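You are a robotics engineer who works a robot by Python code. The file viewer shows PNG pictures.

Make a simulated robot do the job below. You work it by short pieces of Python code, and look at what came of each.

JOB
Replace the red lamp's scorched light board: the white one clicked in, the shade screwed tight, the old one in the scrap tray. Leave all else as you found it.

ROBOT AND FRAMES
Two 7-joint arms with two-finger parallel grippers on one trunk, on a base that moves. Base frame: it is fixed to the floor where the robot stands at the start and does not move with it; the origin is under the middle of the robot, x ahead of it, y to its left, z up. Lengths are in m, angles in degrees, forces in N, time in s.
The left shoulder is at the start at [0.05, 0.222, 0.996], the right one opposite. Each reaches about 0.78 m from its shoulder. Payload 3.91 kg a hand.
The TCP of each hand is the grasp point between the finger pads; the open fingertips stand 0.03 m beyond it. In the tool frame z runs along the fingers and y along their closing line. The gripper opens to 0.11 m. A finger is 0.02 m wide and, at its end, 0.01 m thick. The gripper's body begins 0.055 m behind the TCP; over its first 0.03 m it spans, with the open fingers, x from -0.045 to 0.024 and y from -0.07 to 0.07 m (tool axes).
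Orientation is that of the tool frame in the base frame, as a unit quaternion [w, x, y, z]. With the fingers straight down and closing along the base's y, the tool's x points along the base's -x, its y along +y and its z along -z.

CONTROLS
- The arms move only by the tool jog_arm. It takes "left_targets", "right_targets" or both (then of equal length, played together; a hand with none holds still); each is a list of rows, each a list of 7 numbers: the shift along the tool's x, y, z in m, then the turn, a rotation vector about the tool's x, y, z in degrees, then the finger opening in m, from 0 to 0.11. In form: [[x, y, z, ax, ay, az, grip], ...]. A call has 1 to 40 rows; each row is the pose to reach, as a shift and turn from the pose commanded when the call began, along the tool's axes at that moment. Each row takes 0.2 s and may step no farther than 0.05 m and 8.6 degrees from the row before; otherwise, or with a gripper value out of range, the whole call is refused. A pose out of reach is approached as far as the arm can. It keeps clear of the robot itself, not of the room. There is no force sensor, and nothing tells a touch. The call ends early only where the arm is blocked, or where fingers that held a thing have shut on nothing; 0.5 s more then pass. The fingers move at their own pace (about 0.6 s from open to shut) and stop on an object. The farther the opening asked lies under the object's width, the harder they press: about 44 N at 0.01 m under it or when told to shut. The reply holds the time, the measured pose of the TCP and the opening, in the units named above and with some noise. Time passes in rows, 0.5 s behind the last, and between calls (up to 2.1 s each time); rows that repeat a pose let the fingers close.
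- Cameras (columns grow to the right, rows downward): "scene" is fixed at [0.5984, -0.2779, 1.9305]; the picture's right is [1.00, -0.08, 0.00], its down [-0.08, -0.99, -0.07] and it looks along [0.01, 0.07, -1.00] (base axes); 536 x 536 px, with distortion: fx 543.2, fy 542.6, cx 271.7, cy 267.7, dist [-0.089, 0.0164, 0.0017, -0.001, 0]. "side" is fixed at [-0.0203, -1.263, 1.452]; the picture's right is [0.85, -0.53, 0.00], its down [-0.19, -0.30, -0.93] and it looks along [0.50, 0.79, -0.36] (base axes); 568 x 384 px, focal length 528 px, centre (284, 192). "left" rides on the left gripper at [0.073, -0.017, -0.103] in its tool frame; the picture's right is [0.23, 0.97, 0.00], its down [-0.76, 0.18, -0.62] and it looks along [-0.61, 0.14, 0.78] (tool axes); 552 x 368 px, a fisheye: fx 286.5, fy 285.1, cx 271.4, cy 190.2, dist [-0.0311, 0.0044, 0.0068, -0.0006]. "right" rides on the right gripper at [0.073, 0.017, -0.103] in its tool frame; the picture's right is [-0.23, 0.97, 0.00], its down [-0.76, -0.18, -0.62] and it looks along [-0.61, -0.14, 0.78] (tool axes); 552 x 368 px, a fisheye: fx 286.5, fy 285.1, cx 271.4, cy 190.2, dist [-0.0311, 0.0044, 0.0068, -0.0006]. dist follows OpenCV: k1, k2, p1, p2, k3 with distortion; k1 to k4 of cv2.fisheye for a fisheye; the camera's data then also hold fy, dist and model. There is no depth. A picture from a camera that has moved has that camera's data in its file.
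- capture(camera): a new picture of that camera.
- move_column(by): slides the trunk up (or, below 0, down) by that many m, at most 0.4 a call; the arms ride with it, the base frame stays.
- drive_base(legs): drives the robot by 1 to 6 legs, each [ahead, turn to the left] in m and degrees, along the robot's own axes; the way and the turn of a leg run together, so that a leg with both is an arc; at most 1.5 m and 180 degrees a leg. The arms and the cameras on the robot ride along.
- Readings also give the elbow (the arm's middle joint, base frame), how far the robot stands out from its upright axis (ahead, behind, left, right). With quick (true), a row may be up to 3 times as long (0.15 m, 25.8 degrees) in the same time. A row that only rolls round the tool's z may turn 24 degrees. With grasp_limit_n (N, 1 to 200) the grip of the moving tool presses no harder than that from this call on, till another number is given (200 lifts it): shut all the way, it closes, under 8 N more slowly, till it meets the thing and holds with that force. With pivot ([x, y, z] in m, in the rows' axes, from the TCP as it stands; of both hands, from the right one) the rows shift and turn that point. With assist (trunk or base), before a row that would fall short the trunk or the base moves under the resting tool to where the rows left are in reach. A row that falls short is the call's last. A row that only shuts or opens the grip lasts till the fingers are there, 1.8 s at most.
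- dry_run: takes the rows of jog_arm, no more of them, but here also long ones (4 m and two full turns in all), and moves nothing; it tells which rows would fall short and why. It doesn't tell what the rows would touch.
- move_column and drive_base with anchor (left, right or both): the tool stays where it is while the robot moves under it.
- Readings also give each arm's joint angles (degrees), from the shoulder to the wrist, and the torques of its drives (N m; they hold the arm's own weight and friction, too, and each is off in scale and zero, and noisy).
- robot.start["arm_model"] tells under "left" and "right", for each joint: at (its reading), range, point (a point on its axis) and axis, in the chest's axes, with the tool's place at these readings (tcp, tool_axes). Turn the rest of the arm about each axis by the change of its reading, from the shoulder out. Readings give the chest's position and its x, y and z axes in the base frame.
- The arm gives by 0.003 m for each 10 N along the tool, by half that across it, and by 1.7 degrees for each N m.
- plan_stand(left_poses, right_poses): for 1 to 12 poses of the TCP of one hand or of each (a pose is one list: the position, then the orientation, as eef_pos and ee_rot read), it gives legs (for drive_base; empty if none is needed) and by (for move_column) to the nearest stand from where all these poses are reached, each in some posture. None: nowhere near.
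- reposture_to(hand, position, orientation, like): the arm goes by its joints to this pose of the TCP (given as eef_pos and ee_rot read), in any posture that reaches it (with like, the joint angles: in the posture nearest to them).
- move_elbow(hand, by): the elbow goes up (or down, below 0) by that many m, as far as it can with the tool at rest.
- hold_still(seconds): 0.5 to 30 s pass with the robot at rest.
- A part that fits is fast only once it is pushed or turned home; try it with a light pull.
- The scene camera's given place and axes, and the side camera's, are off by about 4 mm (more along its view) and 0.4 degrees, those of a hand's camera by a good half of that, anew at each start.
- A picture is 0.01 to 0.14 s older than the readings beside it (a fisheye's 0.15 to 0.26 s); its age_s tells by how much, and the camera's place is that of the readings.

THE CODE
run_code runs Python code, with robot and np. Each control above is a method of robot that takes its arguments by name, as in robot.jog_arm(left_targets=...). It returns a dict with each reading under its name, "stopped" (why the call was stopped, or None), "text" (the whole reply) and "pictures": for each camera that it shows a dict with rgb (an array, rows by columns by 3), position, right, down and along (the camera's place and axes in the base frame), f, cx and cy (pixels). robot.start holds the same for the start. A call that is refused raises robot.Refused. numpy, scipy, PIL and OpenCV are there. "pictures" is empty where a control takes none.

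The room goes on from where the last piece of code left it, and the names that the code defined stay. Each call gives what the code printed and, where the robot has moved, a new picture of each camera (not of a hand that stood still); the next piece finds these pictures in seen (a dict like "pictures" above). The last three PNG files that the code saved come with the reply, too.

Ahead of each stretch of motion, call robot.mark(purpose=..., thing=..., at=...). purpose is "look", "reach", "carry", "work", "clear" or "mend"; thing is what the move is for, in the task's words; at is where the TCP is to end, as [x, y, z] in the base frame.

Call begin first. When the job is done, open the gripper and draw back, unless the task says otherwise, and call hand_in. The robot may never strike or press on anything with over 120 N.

Request:
begin()

```text
The code runs in /workdir/runs/start0.
t: 0.0
left_eef_pos: [0.4435, 0.1444, 1.1972]
left_ee_rot: [0.001, 0.001, 1.0, -0.001]
left_gripper_width: 0.1099
left_joint angles: [150.9, 5.6, -139.7, 42.6, -24.7, 115.2, -156.2]
left_joint torques: [8.9, 0.67, 2.1, -5.48, 0.12, 0.04, 0.23]
left_elbow: [0.2086, 0.2385, 1.247]
right_eef_pos: [0.367, -0.1682, 1.1303]
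right_ee_rot: [0.0, 0.0, 1.0, 0.001]
right_gripper_width: 0.1101
right_joint angles: [138.8, 35.1, -94.6, 85.6, -49.7, 115.2, -121.8]
right_joint torques: [9.8, -2.25, 4.14, -3.32, -0.14, 0.05, -0.03]
right_elbow: [0.22, -0.3794, 1.1877]
trunk travel left (down, up): [-0.238, 0.245]
robot x, y, heading: [-0.002, 0.0032, -0.1]
stands out: [0.488, 0.293, 0.31, 0.442]
chest position: [-0.0002, 0.0007, 0.9959]
chest axes: [[1.0, 0.0, 0.0], [0.0, 1.0, 0.0], [0.0, 0.0, 1.0]]
at 0 s; pictures: scene, right, left, side
```

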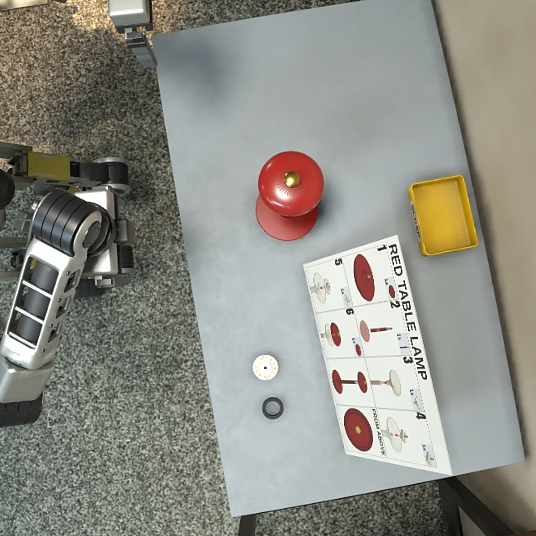

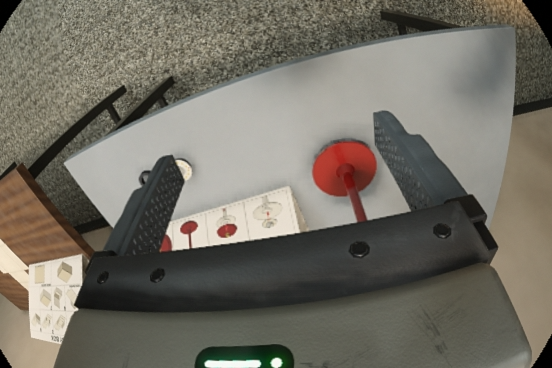

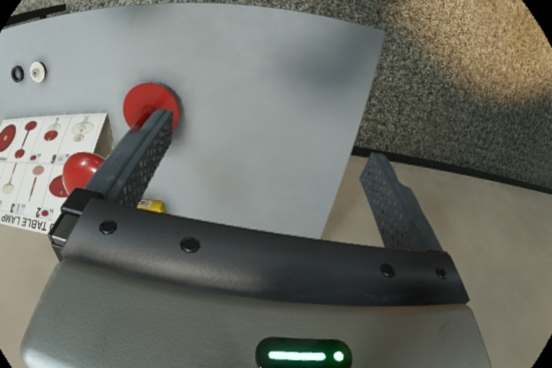

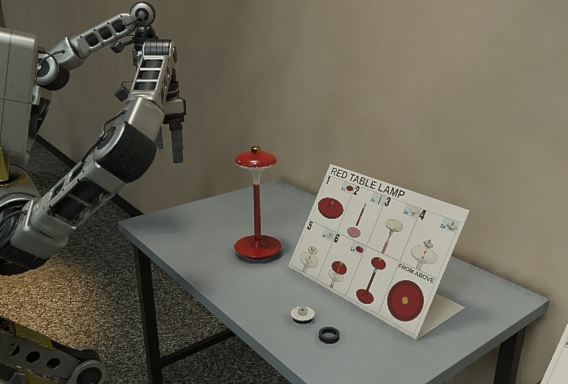

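```python
from PIL import Image
import cv2
def up(rgb, box, s, name):
    im=Image.fromarray(np.asarray(rgb).astype(np.uint8)).crop(box)
    im=im.resize((int(im.width*s),int(im.height*s)),Image.BICUBIC); im.save(name)
print(robot.start.keys())
P=robot.start['pictures']
for k in P: print(k,{a:b for a,b in P[k].items() if a!='rgb'})
def stack(cam,n=12):
    ps=[robot.capture(camera=cam)['pictures'][cam] for i in range(n)]
    p=dict(ps[-1]); p['rgb']=np.mean([q['rgb'] for q in ps],axis=0)
    return p
S=stack('scene'); D=stack('side')
up(S['rgb'],(290,220,470,490),5,'a.png')
Image.open('a.png').rotate(90,expand=True).save('a.png')
up(D['rgb'],(280,150,480,350),5,'b.png')
up(D['rgb'],(210,130,360,360),5,'c.png')
print(robot.start['arm_model'])
```

```text
dict_keys(['stopped', 'text', 't', 'left_eef_pos', 'left_ee_rot', 'left_gripper_width', 'left_joint angles', 'left_joint torques', 'left_elbow', 'right_eef_pos', 'right_ee_rot', 'right_gripper_width', 'right_joint angles', 'right_joint torques', 'right_elbow', 'trunk travel left (down, up)', 'robot x, y, heading', 'stands out', 'chest position', 'chest axes', 'pictures', 'arm_model'])
scene {'position': array([ 0.5984, -0.2779,  1.9305]), 'right': array([ 0.9966, -0.0823,  0.    ]), 'down': array([-0.0821, -0.994 , -0.072 ]), 'along': array([ 0.0059,  0.0718, -0.9974]), 'f': 543.2, 'cx': 271.7, 'cy': 267.7, 'fy': 542.6, 'dist': array([-0.089 ,  0.0164,  0.0017, -0.001 ,  0.    ]), 'model': 'radial', 'age_s': 0.119}
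right {'position': array([ 0.2946, -0.1505,  1.2342]), 'right': array([2.276e-01, 9.738e-01, 9.000e-04]), 'down': array([ 0.7614, -0.1786,  0.6233]), 'along': array([ 0.6071, -0.1411, -0.782 ]), 'f': 286.5, 'cx': 271.4, 'cy': 190.2, 'fy': 285.1, 'dist': array([-0.0311,  0.0044,  0.0068, -0.0006]), 'model': 'fisheye', 'age_s': 0.212}
left {'position': array([0.3691, 0.1279, 1.3002]), 'right': array([-2.292e-01,  9.733e-01, -8.000e-04]), 'down': array([0.7603, 0.1795, 0.6243]), 'along': array([ 0.6078,  0.1425, -0.7813]), 'f': 286.5, 'cx': 271.4, 'cy': 190.2, 'fy': 285.1, 'dist': array([-0.0311,  0.0044,  0.0068, -0.0006]), 'model': 'fisheye', 'age_s': 0.225}
side {'position': array([-0.0203, -1.263 ,  1.452 ]), 'right': array([ 0.8454, -0.5341,  0.    ]), 'down': array([-0.1907, -0.3018, -0.9341]), 'along': array([ 0.4989,  0.7897, -0.357 ]), 'f': 527.5, 'cx': 284.0, 'cy': 192.0, 'age_s': 0.121}
{'left': {'at': [150.95, 5.56, -139.72, 42.56, -24.75, 115.16, -156.21], 'range': [[-66.0, 170.0], [-23.0, 147.0], [-147.0, 147.0], [2.0, 144.0], [-164.0, 164.0], [-115.0, 115.0], [-172.0, 172.0]], 'point': [[0.05, 0.1578, 0.0], [0.05, 0.2222, 0.0], [0.0932, 0.2309, 0.0777], [0.2078, 0.2382, 0.2526], [0.2803, 0.2155, 0.3084], [0.4424, 0.1442, 0.3921], [0.4425, 0.1441, 0.3371]], 'axis': [[0.0, -1.0, 0.0], [-0.8742, 0.0, 0.4856], [-0.4833, -0.0969, -0.8701], [0.5293, 0.7593, -0.3786], [-0.8276, 0.3639, -0.4274], [0.4025, 0.9154, -0.0001], [-0.0022, 0.0011, 1.0]], 'slides': [False, False, False, False, False, False, False], 'tcp': [0.4428, 0.144, 0.2021], 'tool_axes': [[-1.0, -0.0009, -0.0022], [-0.0009, 1.0, -0.0011], [0.0022, -0.0011, -1.0]]}, 'right': {'at': [138.83, 35.12, -94.58, 85.58, -49.72, 115.16, -121.84], 'range': [[-66.0, 170.0], [-23.0, 147.0], [-147.0, 147.0], [2.0, 144.0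], [-164.0, 164.0], [-115.0, 115.0], [-172.0, 172.0]], 'point': [[0.05, -0.1578, 0.0], [0.05, -0.2222, 0.0], [0.0981, -0.2736, 0.055], [0.219, -0.3772, 0.1908], [0.2731, -0.3191, 0.2417], [0.3667, -0.1685, 0.325], [0.3667, -0.1685, 0.27]], 'axis': [[0.0, -1.0, 0.0], [0.7527, 0.0, -0.6583], [0.5385, -0.5753, 0.6157], [-0.7201, 0.0653, 0.6908], [0.4779, 0.7685, 0.4254], [-0.8494, 0.5278, 0.0006], [-0.0003, 0.0005, -1.0]], 'slides': [False, False, False, False, False, False, False], 'tcp': [0.3666, -0.1684, 0.135], 'tool_axes': [[-1.0, 0.0002, 0.0003], [0.0002, 1.0, 0.0005], [-0.0003, 0.0005, -1.0]]}}
at 0 s; pictures: a.png, b.png, c.png
```

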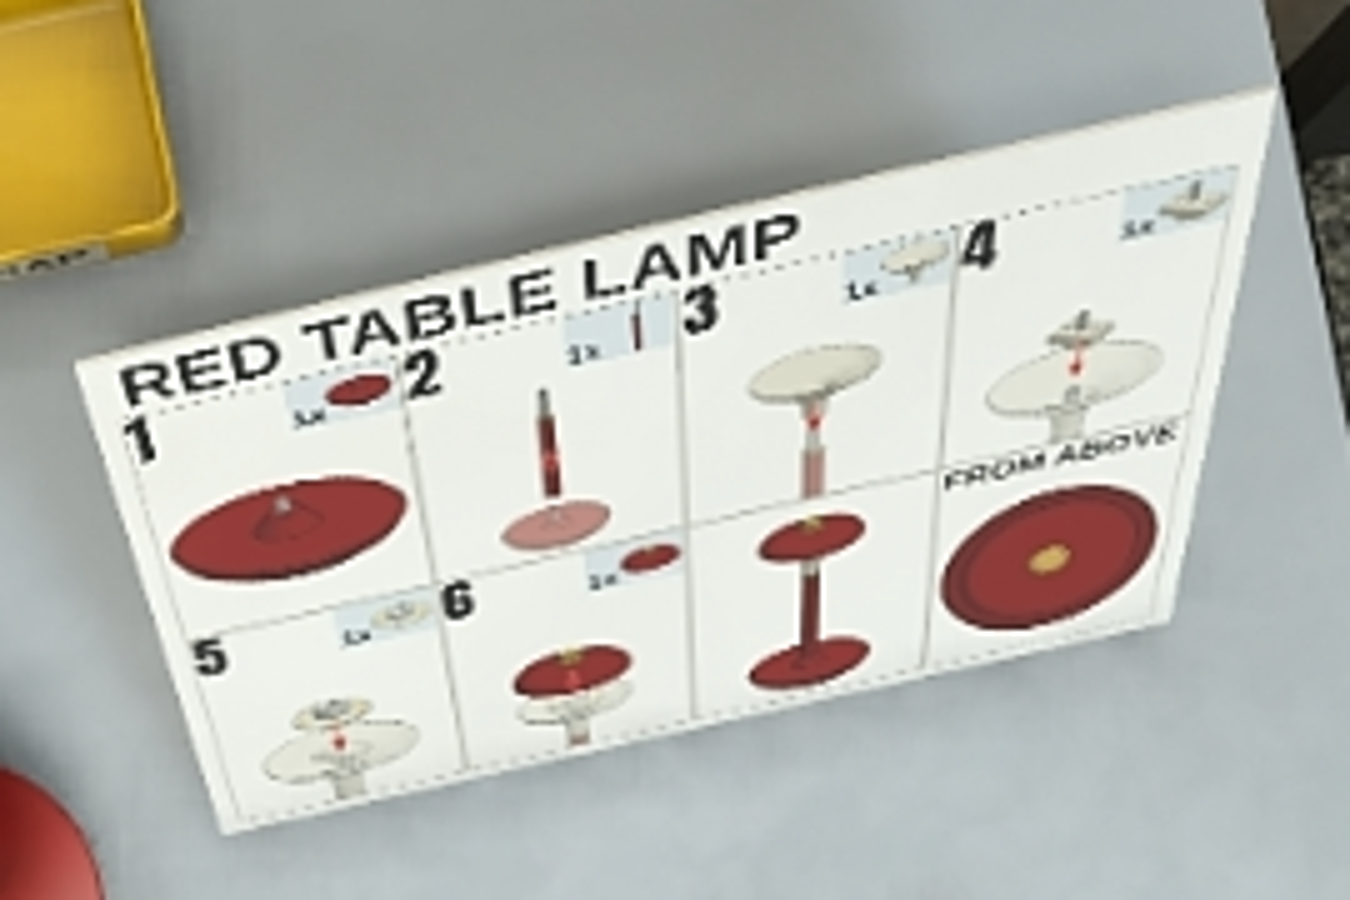

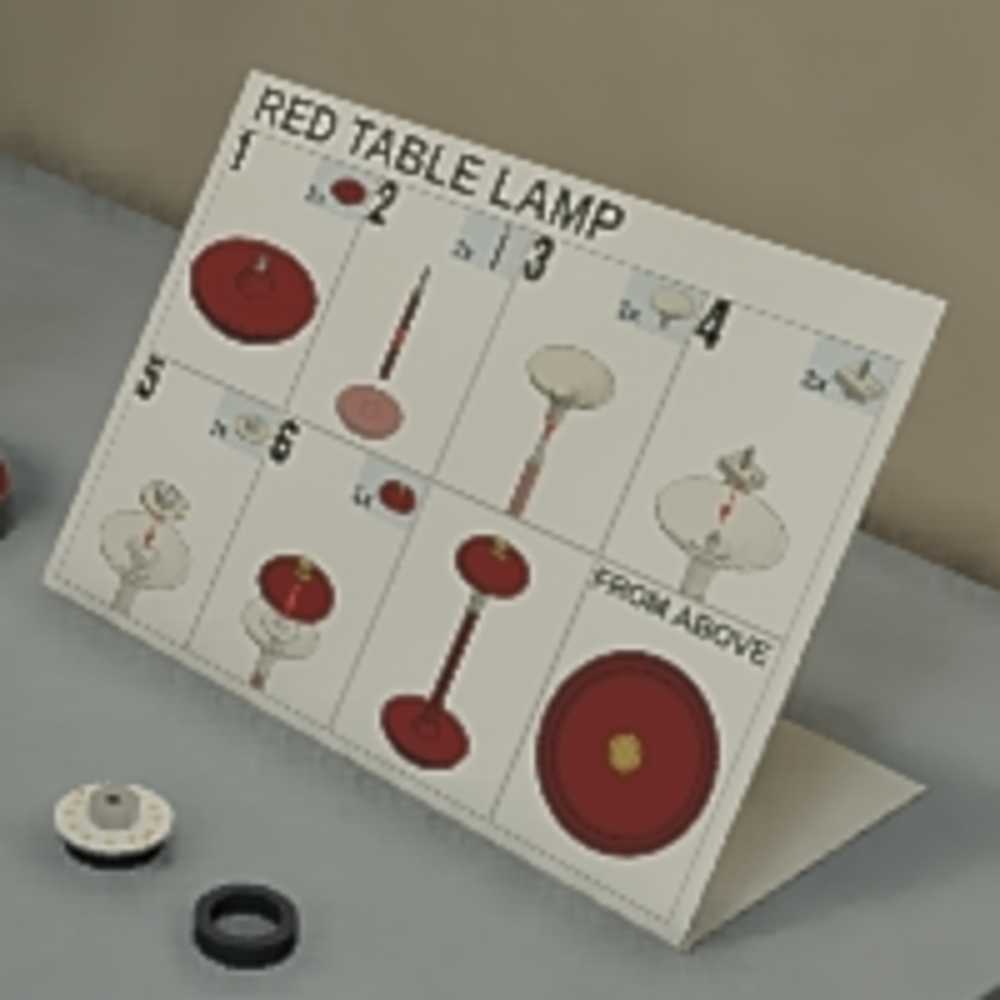

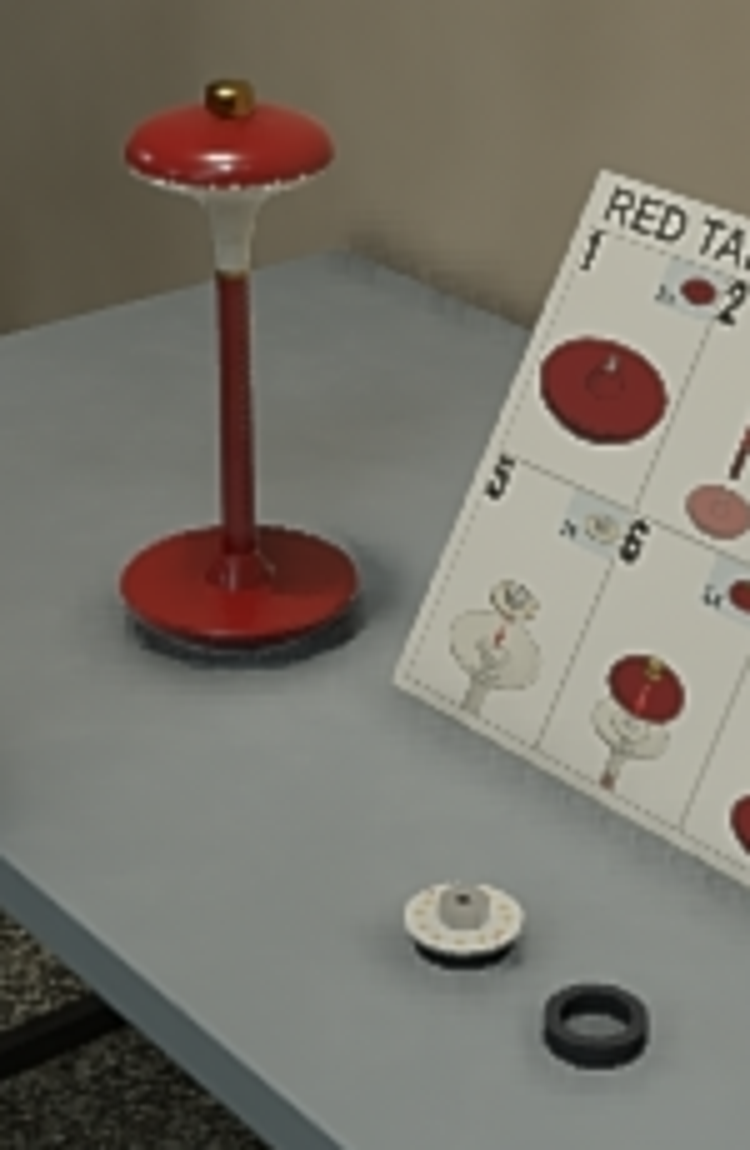

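```python
from scipy.spatial.transform import Rotation as Rot
from scipy.optimize import least_squares
def KD(p):
    return np.array([[p['f'],0,p['cx']],[0,p.get('fy',p['f']),p['cy']],[0,0,1.]]), p.get('dist',None)
def Rc(p): return np.array([p['right'],p['down'],p['along']],float)
def ray(p,uv):
    K,d=KD(p); a=np.array([[uv]],float)
    if p.get('model')=='fisheye': n=cv2.fisheye.undistortPoints(a,K,np.array(d,float))[0,0]
    else: n=cv2.undistortPoints(a,K,None if d is None else np.array(d,float))[0,0]
    v=Rc(p).T@np.array([n[0],n[1],1.]); return np.array(p['position'],float), v/np.linalg.norm(v)
def proj(p,X):
    X=np.atleast_2d(np.array(X,float)); K,d=KD(p); c=((X-p['position'])@Rc(p).T).reshape(-1,1,3)
    z=np.zeros(3)
    if p.get('model')=='fisheye': r=cv2.fisheye.projectPoints(c,z,z,K,np.array(d,float))[0]
    else: r=cv2.projectPoints(c,z,z,K,None if d is None else np.array(d,float))[0]
    return r.reshape(-1,2)
def onz(p,uv,z):
    o,v=ray(p,uv); return o+v*(z-o[2])/v[2]
def tri(*obs):
    A=np.zeros((3,3));b=np.zeros(3);rs=[ray(p,uv) for p,uv in obs]
    for o,v in rs:
        M=np.eye(3)-np.outer(v,v);A+=M;b+=M@o
    X=np.linalg.solve(A,b)
    return X.round(4),[round(float(np.linalg.norm(np.cross(X-o,v))),4) for o,v in rs]
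from PIL import ImageDraw
def zoom(p,box,s,name,curves=(),gamma=1.0,grid=True):
    a=np.asarray(p['rgb']).astype(float); a=255*(a/255)**gamma
    im=Image.fromarray(a.astype(np.uint8)).crop(box); im=im.resize((int(im.width*s),int(im.height*s)),Image.BICUBIC)
    d=ImageDraw.Draw(im)
    if grid:
        st=10 if s>=4 else 20
        for u in range((box[0]//st+1)*st,box[2],st):
            x=(u-box[0]+.5)*s; d.line([(x,0),(x,8)],fill='cyan'); d.text((x-8,10),str(u),fill='cyan')
        for v in range((box[1]//st+1)*st,box[3],st):
            y=(v-box[1]+.5)*s; d.line([(0,y),(8,y)],fill='cyan'); d.text((10,y-5),str(v),fill='cyan')
    for c in curves:
        for u,v in proj(p,c):
            x=(u-box[0]+.5)*s;y=(v-box[1]+.5)*s; d.ellipse([x-1,y-1,x+1,y+1],fill=(0,255,0))
    if name: im.save(name)
    return im
def circ(c,r,n=48):
    t=np.linspace(0,2*np.pi,n,endpoint=False); return np.array(c)+r*np.c_[np.cos(t),np.sin(t),0*t]
def hcat(ims,name):
    o=Image.new('RGB',(sum(i.width for i in ims),max(i.height for i in ims)));x=0
    for i in ims:o.paste(i,(x,0));x+=i.width
    o.save(name)
S0,D0=S,D
L0=stack('left');R0=stack('right')
hcat([zoom(S,(245,140,335,250),8,None),zoom(D,(220,135,295,275),8,None)],'a.png')
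hcat([zoom(S,(240,345,300,425),10,None),zoom(D,(280,295,350,355),10,None)],'b.png')
hcat([zoom(L0,(0,40,200,240),4,None),zoom(R0,(120,120,400,260),3,None)],'c.png')
```

```text
at 0 s; pictures: a.png, b.png, c.png
```

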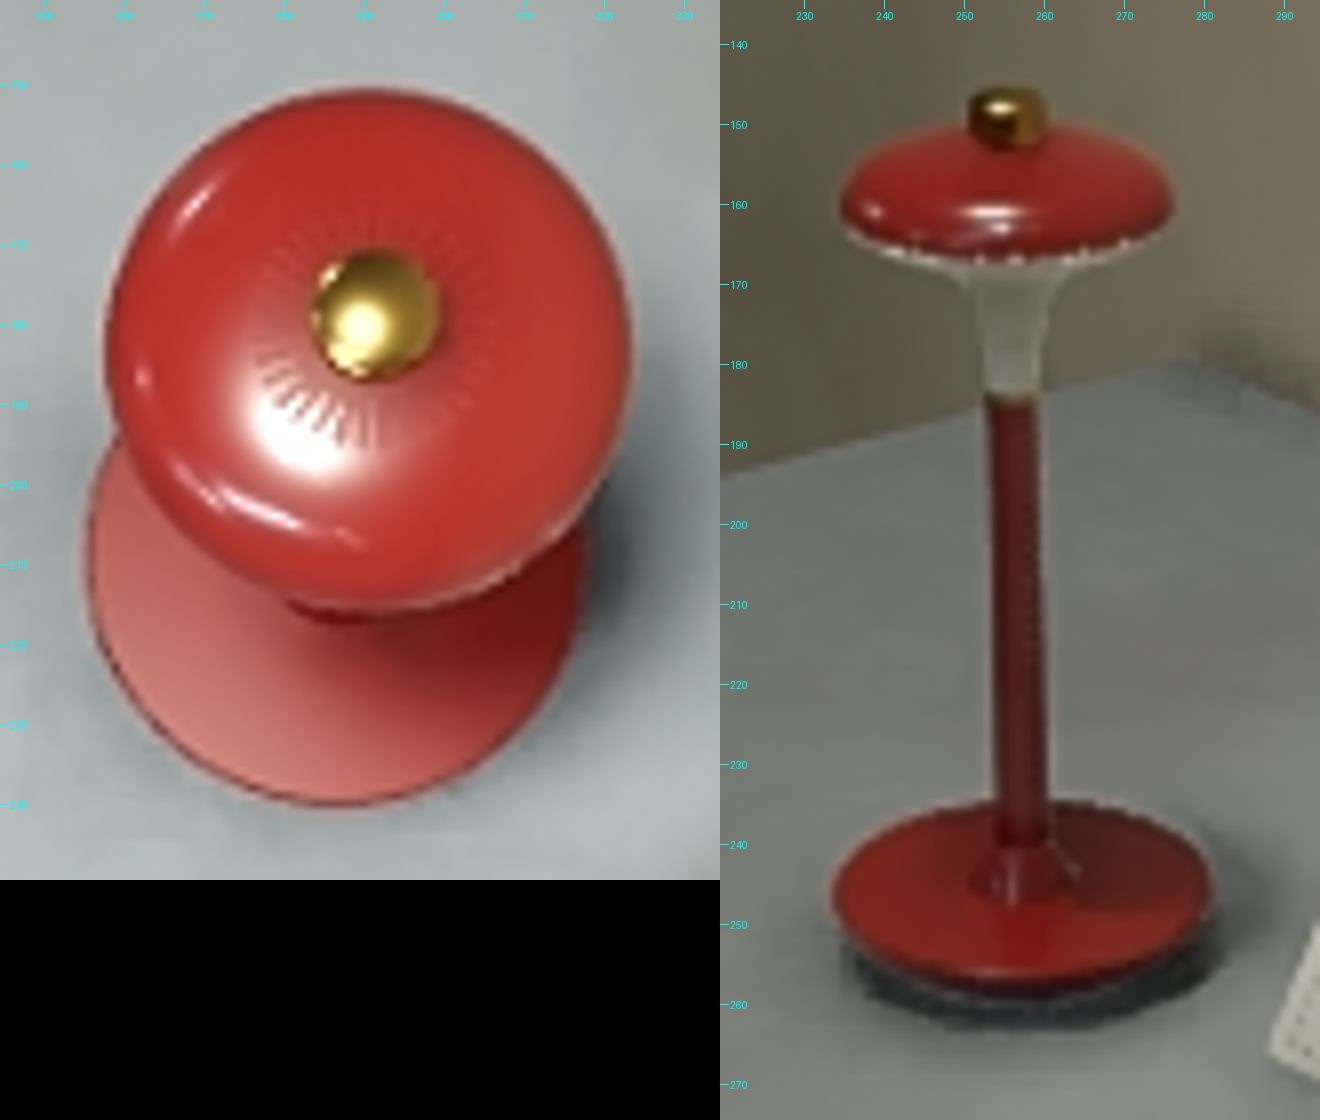

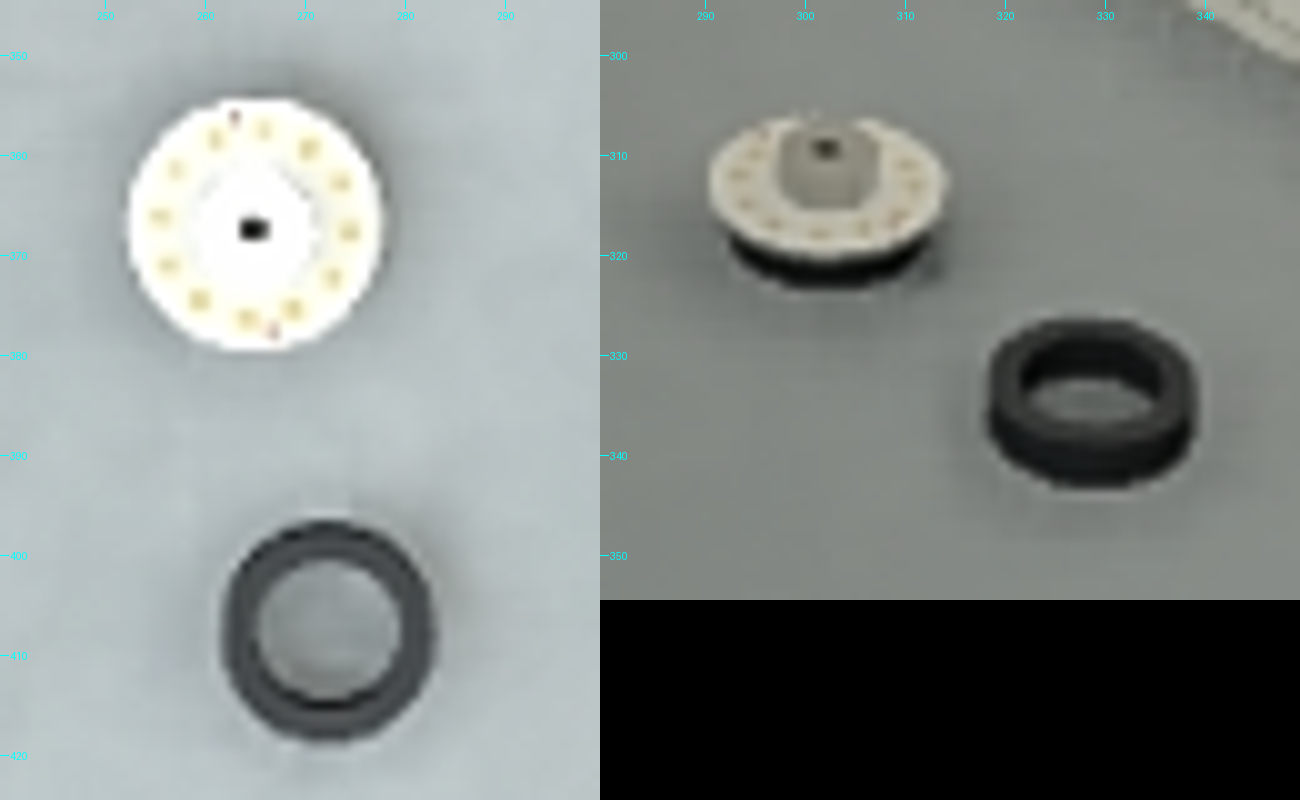

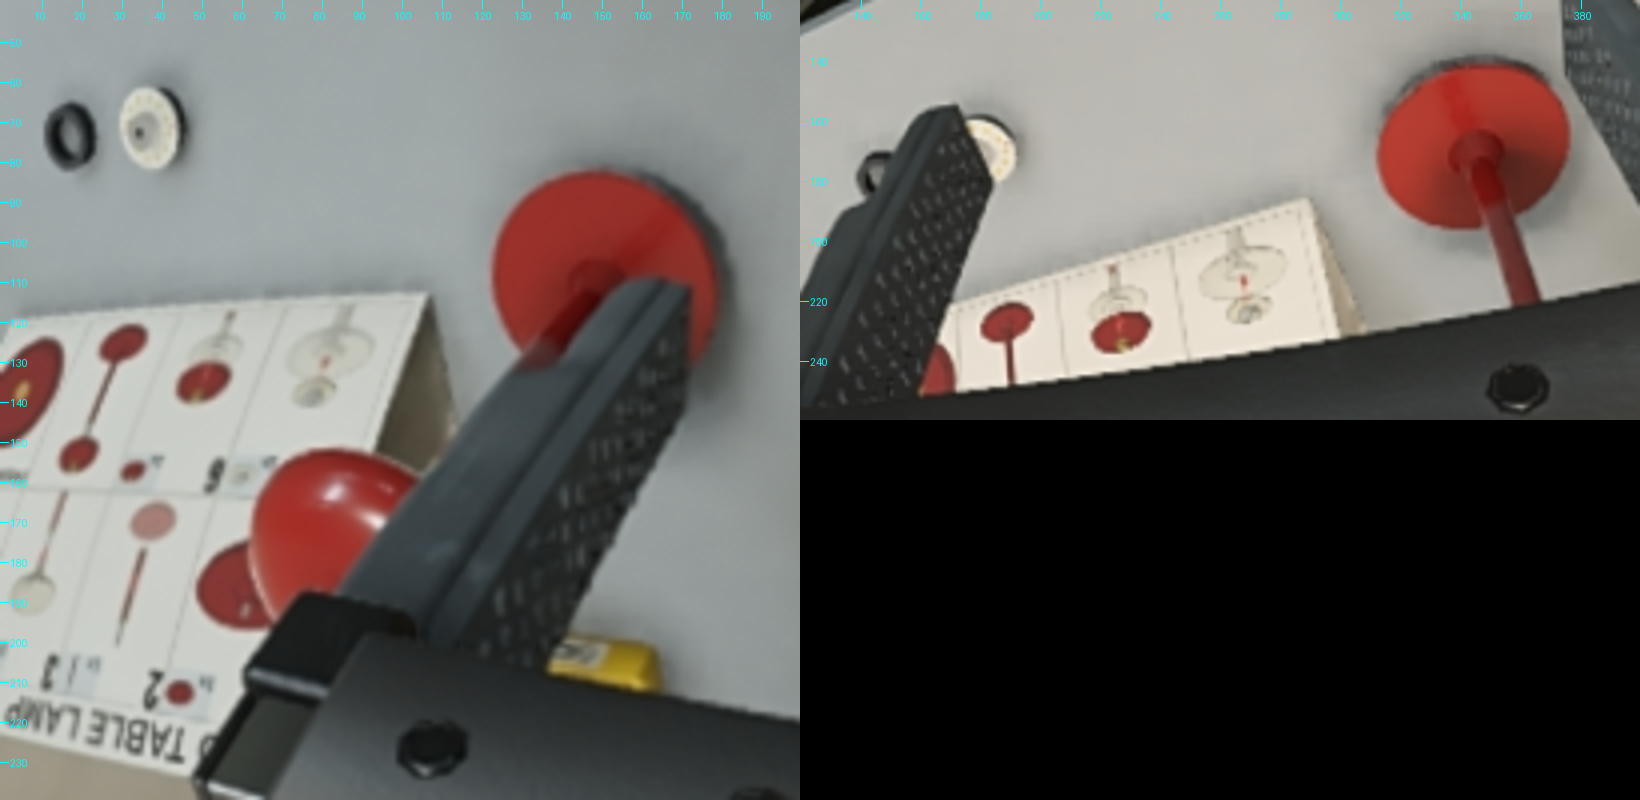

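```python
print('knob',tri((S,(291.5,178.7)),(D,(255.3,149))))
print('shade',tri((S,(290.5,183)),(D,(255.3,160))))
print('base',tri((S,(286.5,209)),(D,(257.2,246.2))), tri((S,(286.5,209)),(D,(257.2,246.2)),(L0,(150,110.5)),(R0,(344,168.5))), tri((L0,(150,110.5)),(R0,(344,168.5))))
print('board hole',tri((S,(264.9,367.5)),(D,(302,309.3))),tri((S,(264.9,367.5)),(D,(302,309.3)),(L0,(34.3,72.7))))
print('board disc',tri((S,(265.1,367)),(D,(302.2,312.8))))
print('ring top',tri((S,(272.4,408)),(D,(328.6,332.3))))
print('card corner',tri((S,(303.5,264.5)),(D,(288.4,266)),(L0,(106.5,112.5)),(R0,(289.5,185.5))))
print('card corner2',tri((S,(345,453.5)),(D,(416.5,339.3))))
print('card top',tri((S,(397.5,234.5)),(D,(330,163.4))),tri((S,(452,475)),(D,(469,210))))
for uv in [(153,33),(231,516),(525,461),(432,0),(409,184),(463,176),(479,247),(424,255)]: print(uv,onz(S,uv,0.70))
print(tri((S,(153,33)),(D,(118,222))),tri((S,(525,461)),(D,(550,299))))
zoom(S,(390,160,500,270),8,'a.png')
zoom(D,(0,0,568,384),2.5,'b.png')
zoom(S,(0,0,536,536),2,'c.png')
```

```text
knob (array([ 0.6457, -0.0698,  1.054 ]), [0.0028, 0.0028])
shade (array([ 0.6451, -0.0698,  1.0232]), [0.0029, 0.0029])
base (array([ 0.6461, -0.0674,  0.7621]), [0.0022, 0.0022]) (array([ 0.6407, -0.0742,  0.7635]), [0.0089, 0.0028, 0.0067, 0.0049]) (array([ 0.6376, -0.0779,  0.7608]), [0.0025, 0.0025])
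board hole (array([ 0.5724, -0.4047,  0.7635]), [0.0011, 0.0011]) (array([ 0.5688, -0.4071,  0.7656]), [0.005, 0.0007, 0.0055])
board disc (array([ 0.5729, -0.4048,  0.7539]), [0.0009, 0.0009])
ring top (array([ 0.5817, -0.4942,  0.7511]), [0.0004, 0.0004])
card corner (array([ 0.6686, -0.1952,  0.7484]), [0.0075, 0.0019, 0.0072, 0.0023])
card corner2 (array([ 0.7316, -0.6079,  0.7442]), [0.0018, 0.0018])
card top (array([ 0.8213, -0.171 ,  1.0113]), [0.0027, 0.0027]) (array([ 0.8795, -0.5874,  1.0083]), [0.0002, 0.0002])
(153, 33) [0.36878764 0.3977902  0.7       ]
(231, 516) [ 0.46942581 -0.73673321  0.7       ]
(525, 461) [ 1.14564168 -0.67723809  0.7       ]
(432, 0) [1.0491297  0.43143562 0.7       ]
(409, 184) [ 0.93895106 -0.02129073  0.7       ]
(463, 176) [ 1.06866509 -0.01161551  0.7       ]
(479, 247) [ 1.08706983 -0.18059249  0.7       ]
(424, 255) [ 0.95619453 -0.18876955  0.7       ]
(array([0.3715, 0.3818, 0.7329]), [0.0037, 0.0037]) (array([ 1.1291, -0.6655,  0.7415]), [0.0023, 0.0023])
at 0 s; pictures: a.png, b.png, c.png
```

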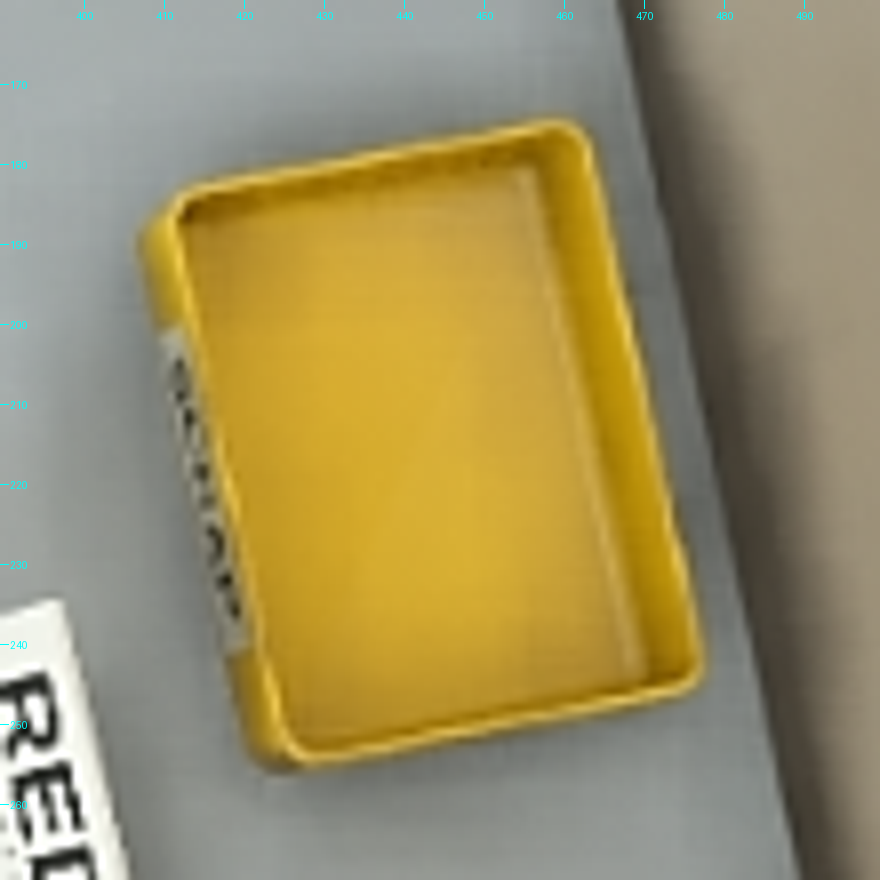

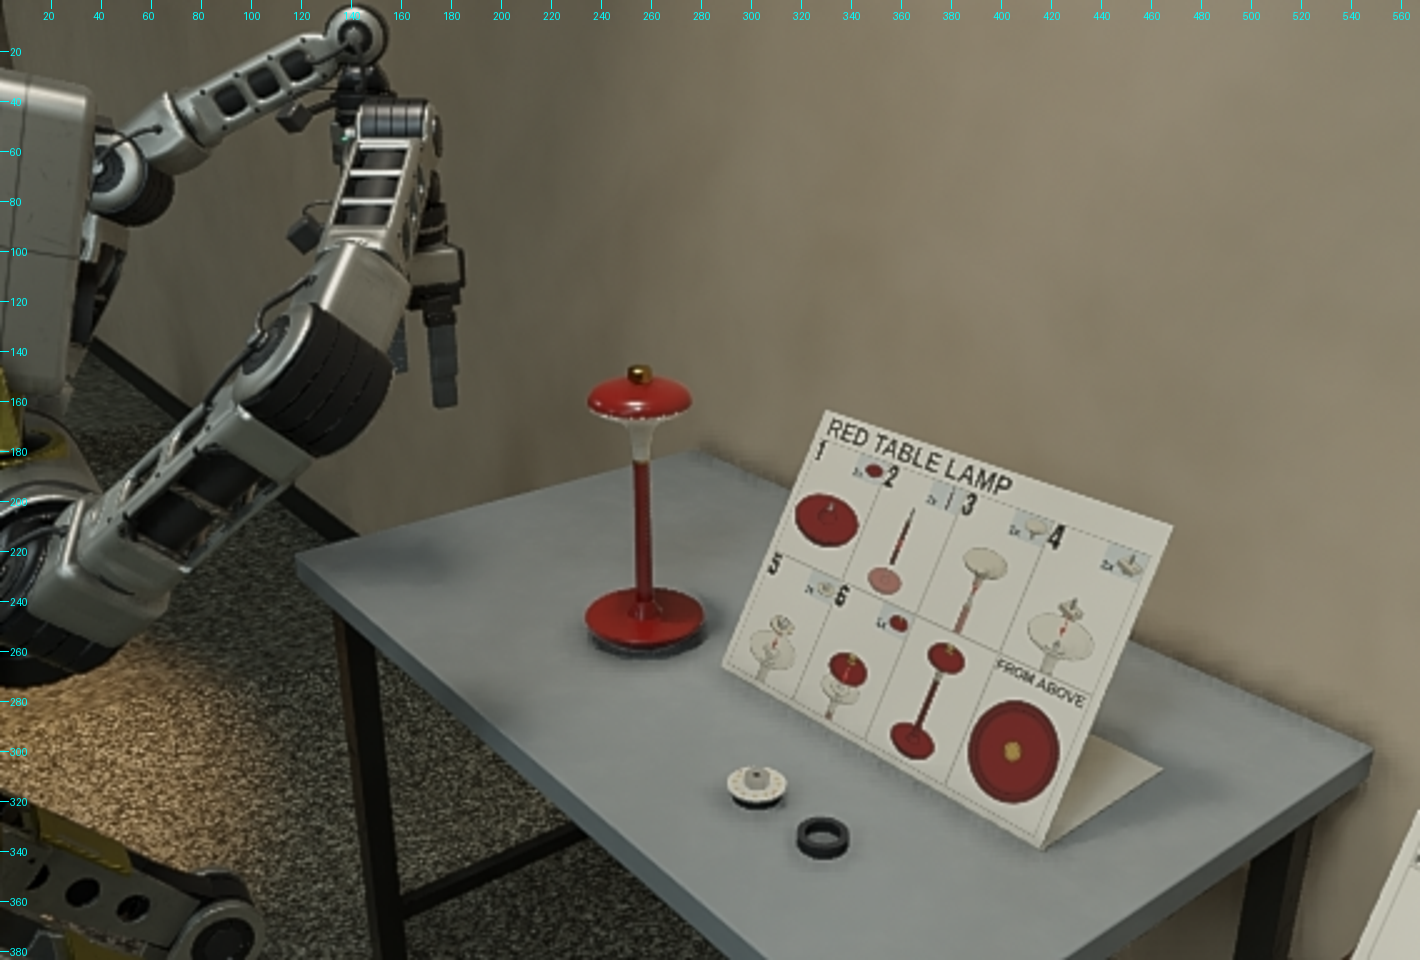

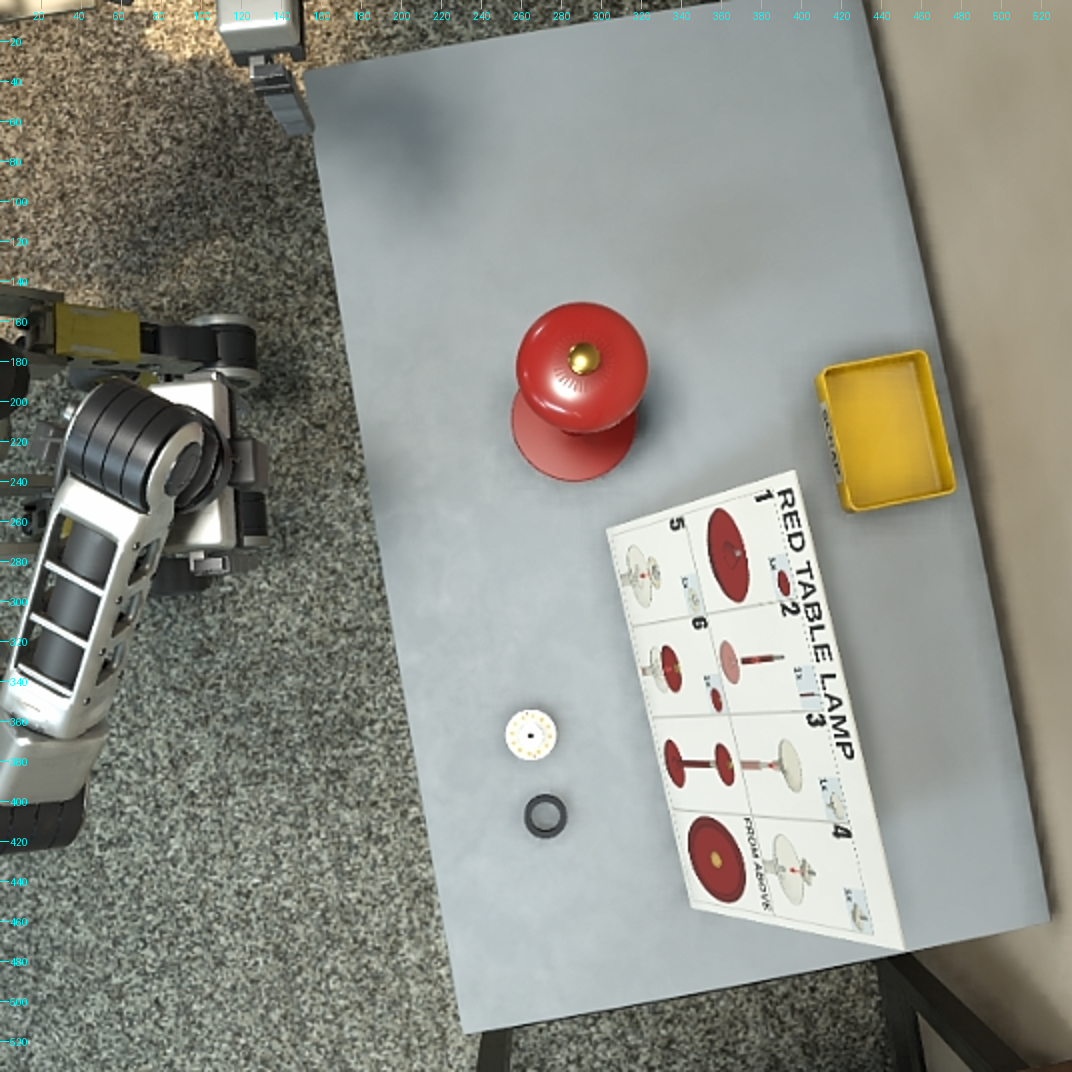

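```python
def ony(p,uv,y):
    o,v=ray(p,uv); return o+v*(y-o[1])/v[1]
for uv in [(37,37),(30,150),(38,195),(20,170),(105,372),(85,350),(0,320),(0,270)]:
    print(uv,[ony(D,uv,y).round(3) for y in (-0.15,0,0.2)])
print(tri((S,(116,175)),(D,(85,370))))
for uv in [(411,184),(462,174),(478,246),(426,256)]: print(onz(S,uv,0.775).round(3))
for uv in [(406.5,188),(457,178),(470.5,247),(421.5,256)]: print(onz(S,uv,0.74).round(3))
for uv in [(153,33),(231,516)]: print(onz(S,uv,0.74).round(3))
zoom(D,(0,0,200,384),4,'a.png',gamma=0.6,curves=[np.c_[np.zeros(30),np.zeros(30),np.linspace(0,1.45,30)],np.c_[np.zeros(30)+.1,np.zeros(30),np.linspace(0,1.45,30)]])
zoom(S,(0,100,200,440),4,'b.png',gamma=0.6)
def q_of(R):
    x,y,z,w=Rot.from_matrix(R).as_quat(); return [w,x,y,z]
def R_of(q): return Rot.from_quat([q[1],q[2],q[3],q[0]]).as_matrix()
DOWN=np.diag([-1.,1,-1])
def Rz(a): return Rot.from_euler('z',a,degrees=True).as_matrix()
def Ry(a): return Rot.from_euler('y',a,degrees=True).as_matrix()
def ori(yaw,tilt=0): return Rz(yaw)@Ry(-tilt)@DOWN
print(ori(0,45))
for t in (0,20,45):
    print(t,robot.plan_stand(left_poses=[[0.965,-0.075,0.79]+q_of(ori(-25,t))])['text'])
```

```text
(37, 37) [array([ 0.137, -0.15 ,  1.371]), array([0.158, 0.   , 1.36 ]), array([0.186, 0.2  , 1.345])]
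(30, 150) [array([ 0.091, -0.15 ,  1.158]), array([0.106, 0.   , 1.119]), array([0.126, 0.2  , 1.066])]
(38, 195) [array([ 0.091, -0.15 ,  1.063]), array([0.106, 0.   , 1.011]), array([0.126, 0.2  , 0.941])]
(20, 170) [array([ 0.067, -0.15 ,  1.121]), array([0.079, 0.   , 1.076]), array([0.094, 0.2  , 1.017])]
(105, 372) [array([ 0.168, -0.15 ,  0.585]), array([0.194, 0.   , 0.469]), array([0.227, 0.2  , 0.313])]
(85, 350) [array([ 0.131, -0.15 ,  0.665]), array([0.152, 0.   , 0.559]), array([0.179, 0.2  , 0.418])]
(0, 320) [array([-0.023, -0.15 ,  0.805]), array([-0.023,  0.   ,  0.718]), array([-0.024,  0.2  ,  0.602])]
(0, 270) [array([-0.004, -0.15 ,  0.918]), array([-0.001,  0.   ,  0.846]), array([0.002, 0.2  , 0.751])]
(array([0.1696, 0.1456, 0.3828]), [0.0074, 0.0074])
[ 0.923 -0.037  0.775]
[ 1.038 -0.023  0.775]
[ 1.055 -0.184  0.775]
[ 0.939 -0.197  0.775]
[ 0.921 -0.038  0.74 ]
[ 1.039 -0.024  0.74 ]
[ 1.052 -0.182  0.74 ]
[ 0.939 -0.193  0.74 ]
[0.376 0.376 0.74 ]
[ 0.474 -0.722  0.74 ]
[[-0.70710678  0.          0.70710678]
 [ 0.          1.          0.        ]
 [-0.70710678  0.         -0.70710678]]
0 legs: [[0.0, -33.7], [0.2704, 0.0], [0.0, -56.3]]
by: 0.0
20 legs: [[0.0, -33.7], [0.2704, 0.0], [0.0, -56.3]]
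by: 0.0
45 legs: [[0.0, -45.0], [0.3182, 0.0], [0.0, 15.0]]
by: 0.0
at 0 s; pictures: scene, side, a.png, b.png
```

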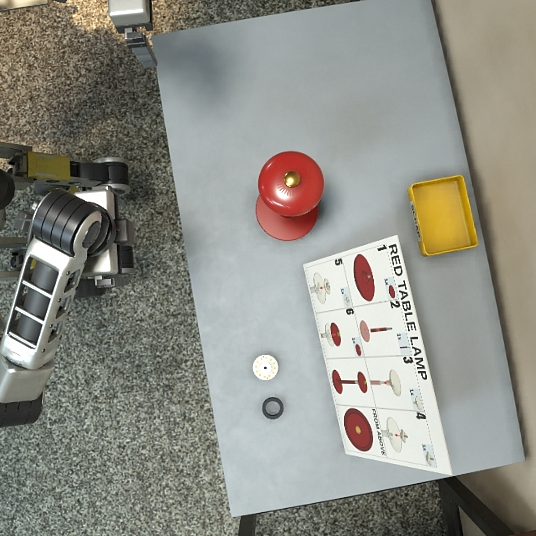

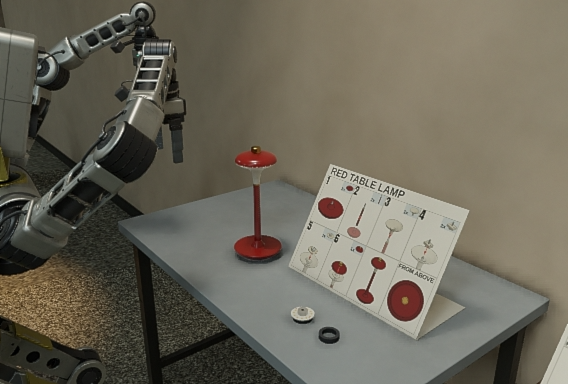

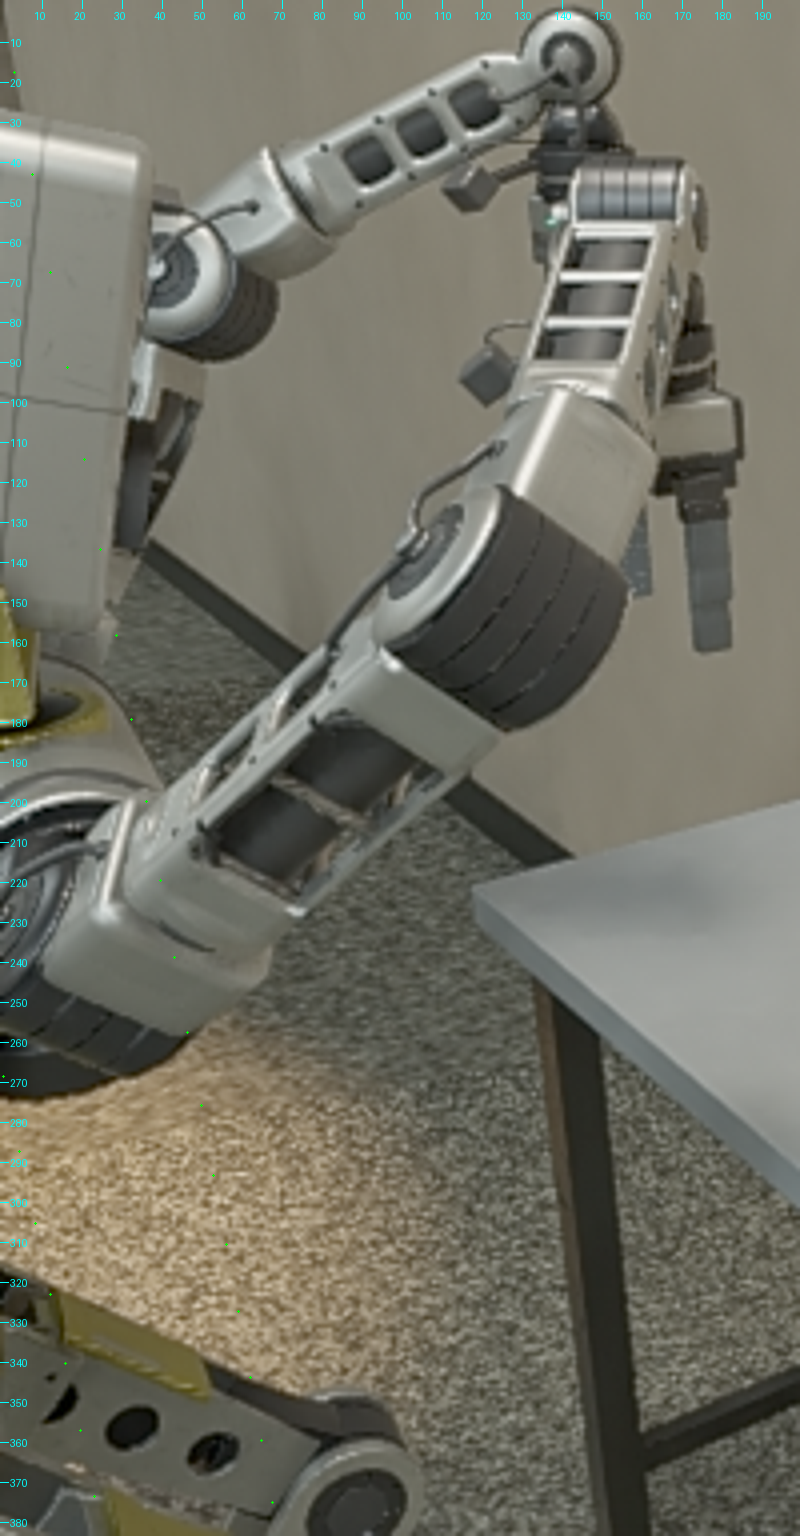

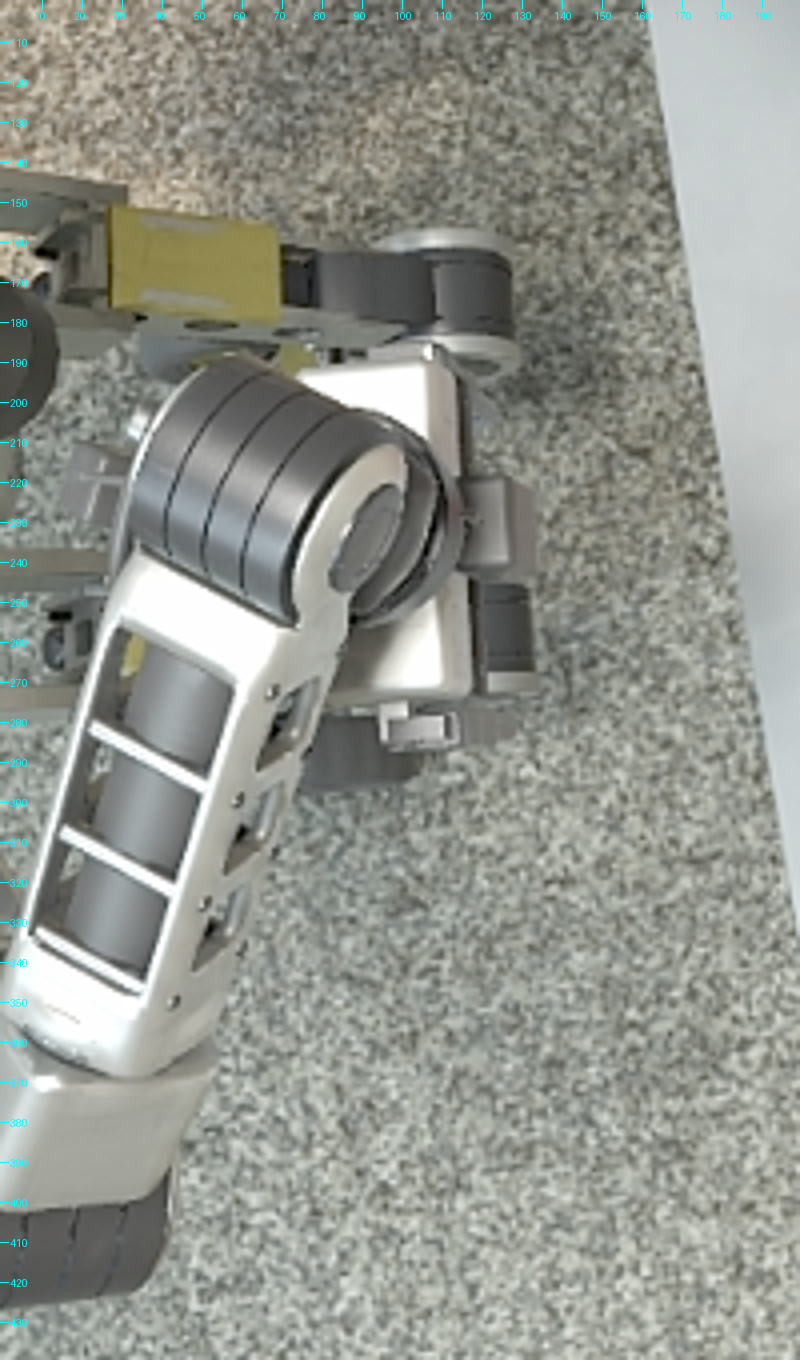

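```python
AM=robot.start['arm_model']
def fk(h,q):
    m=AM[h];R=np.eye(3);t=np.zeros(3);pts=[]
    for i in range(7):
        a=np.array(m['axis'][i]);a=a/np.linalg.norm(a);p=np.array(m['point'][i])
        pts.append(R@p+t)
        Ri=Rot.from_rotvec(a*np.radians(q[i]-m['at'][i])).as_matrix()
        t=R@(p-Ri@p)+t;R=R@Ri
    return R@np.array(m['tcp'])+t, R@np.array(m['tool_axes']).T, np.array(pts)
def ik(h,p,R,stand,q0,w=1e-3):
    c=np.array(stand[:3]);Rb=Rz(stand[3]);pl=Rb.T@(np.array(p)-c);Rl=Rb.T@R
    rg=np.array(AM[h]['range']);q0=np.clip(q0,rg[:,0]+.5,rg[:,1]-.5)
    def f(q):
        a,b,_=fk(h,q);return np.r_[(a-pl)*100,Rot.from_matrix(b@Rl.T).as_rotvec()*20,w*(q-q0)]
    s=least_squares(f,q0,bounds=(rg[:,0],rg[:,1]))
    a,b,pts=fk(h,s.x)
    return s.x.round(0),round(float(np.linalg.norm(s.fun[:6])),3),(pts[3]@Rb.T+c).round(3),(pts[5]@Rb.T+c).round(3)
np.set_printoptions(suppress=True,precision=4,linewidth=160)
st=(0.23,-0.02,1.126,-30)
qL=np.array([100,40,-90,90,-40,90,-100.]);qR=qL.copy()
for n,h,p,R in [('knob','left',(0.64,-0.074,1.07),ori(-30)),('knob up','left',(0.64,-0.074,1.13),ori(-30)),('shade dn','left',(0.62,0.15,0.79),ori(-30)),
  ('old','left',(0.64,-0.074,1.04),ori(-35,20)),('tray','left',(0.97,-0.08,0.78),ori(-35,30)),('tray','left',(0.97,-0.08,0.78),ori(-35,40)),
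  ('stem','right',(0.64,-0.074,0.9),ori(35,90)),('new','right',(0.57,-0.405,0.78),ori(0)),('ins','right',(0.64,-0.074,1.10),ori(0))]:
    print(n,ik(h,p,R,st,qL))
r=robot.capture(camera='left');print(r.keys(),r['text'])
print(np.array([robot.capture(camera='left')['pictures']['left']['position'] for i in range(5)]))
```

```text
knob (array([ 113.,   44.,  -92.,  111.,  -69.,   98., -112.]), 0.0, array([0.662, 0.21 , 1.215]), array([ 0.64 , -0.074,  1.26 ]))
knob up (array([ 119.,   42.,  -88.,  105.,  -63.,  104., -113.]), 0.0, array([0.654, 0.203, 1.24 ]), array([ 0.64 , -0.074,  1.32 ]))
shade dn (array([  77.,   90., -113.,  131., -116.,   64., -132.]), 0.001, array([0.549, 0.396, 1.114]), array([0.62, 0.15, 0.98]))
old (array([ 111.,   51.,  -92.,  129.,  -90.,   87., -107.]), 0.0, array([0.658, 0.242, 1.197]), array([ 0.587, -0.037,  1.219]))
tray (array([  74.,   30., -100.,   39.,  -90.,   38., -172.]), 0.148, array([0.672, 0.131, 1.049]), array([ 0.89 , -0.026,  0.945]))
tray (array([  78.,   34., -114.,   50.,  -93.,   21., -157.]), 0.0, array([0.676, 0.152, 1.065]), array([ 0.87 , -0.01 ,  0.926]))
stem (array([  24.,   13.,  -64.,  103., -160.,   11., -172.]), 0.001, array([ 0.249, -0.346,  0.862]), array([ 0.484, -0.183,  0.9  ]))
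new (array([  86.,   30., -114.,   82.,  -90.,   64., -157.]), 0.0, array([ 0.325, -0.486,  1.099]), array([ 0.57 , -0.405,  0.97 ]))
ins (array([ 118.,  -17.,  -93.,   58.,  -61.,   95., -134.]), 0.0, array([ 0.429, -0.268,  1.256]), array([ 0.64 , -0.074,  1.29 ]))
dict_keys(['stopped', 'text', 'taken', 'pictures']) taken
[[0.3691 0.1279 1.3002]
 [0.3691 0.1279 1.3002]
 [0.3691 0.1279 1.3002]
 [0.3691 0.1279 1.3002]
 [0.3691 0.1279 1.3002]]
at 0 s; pictures: none, as the robot has not moved
```

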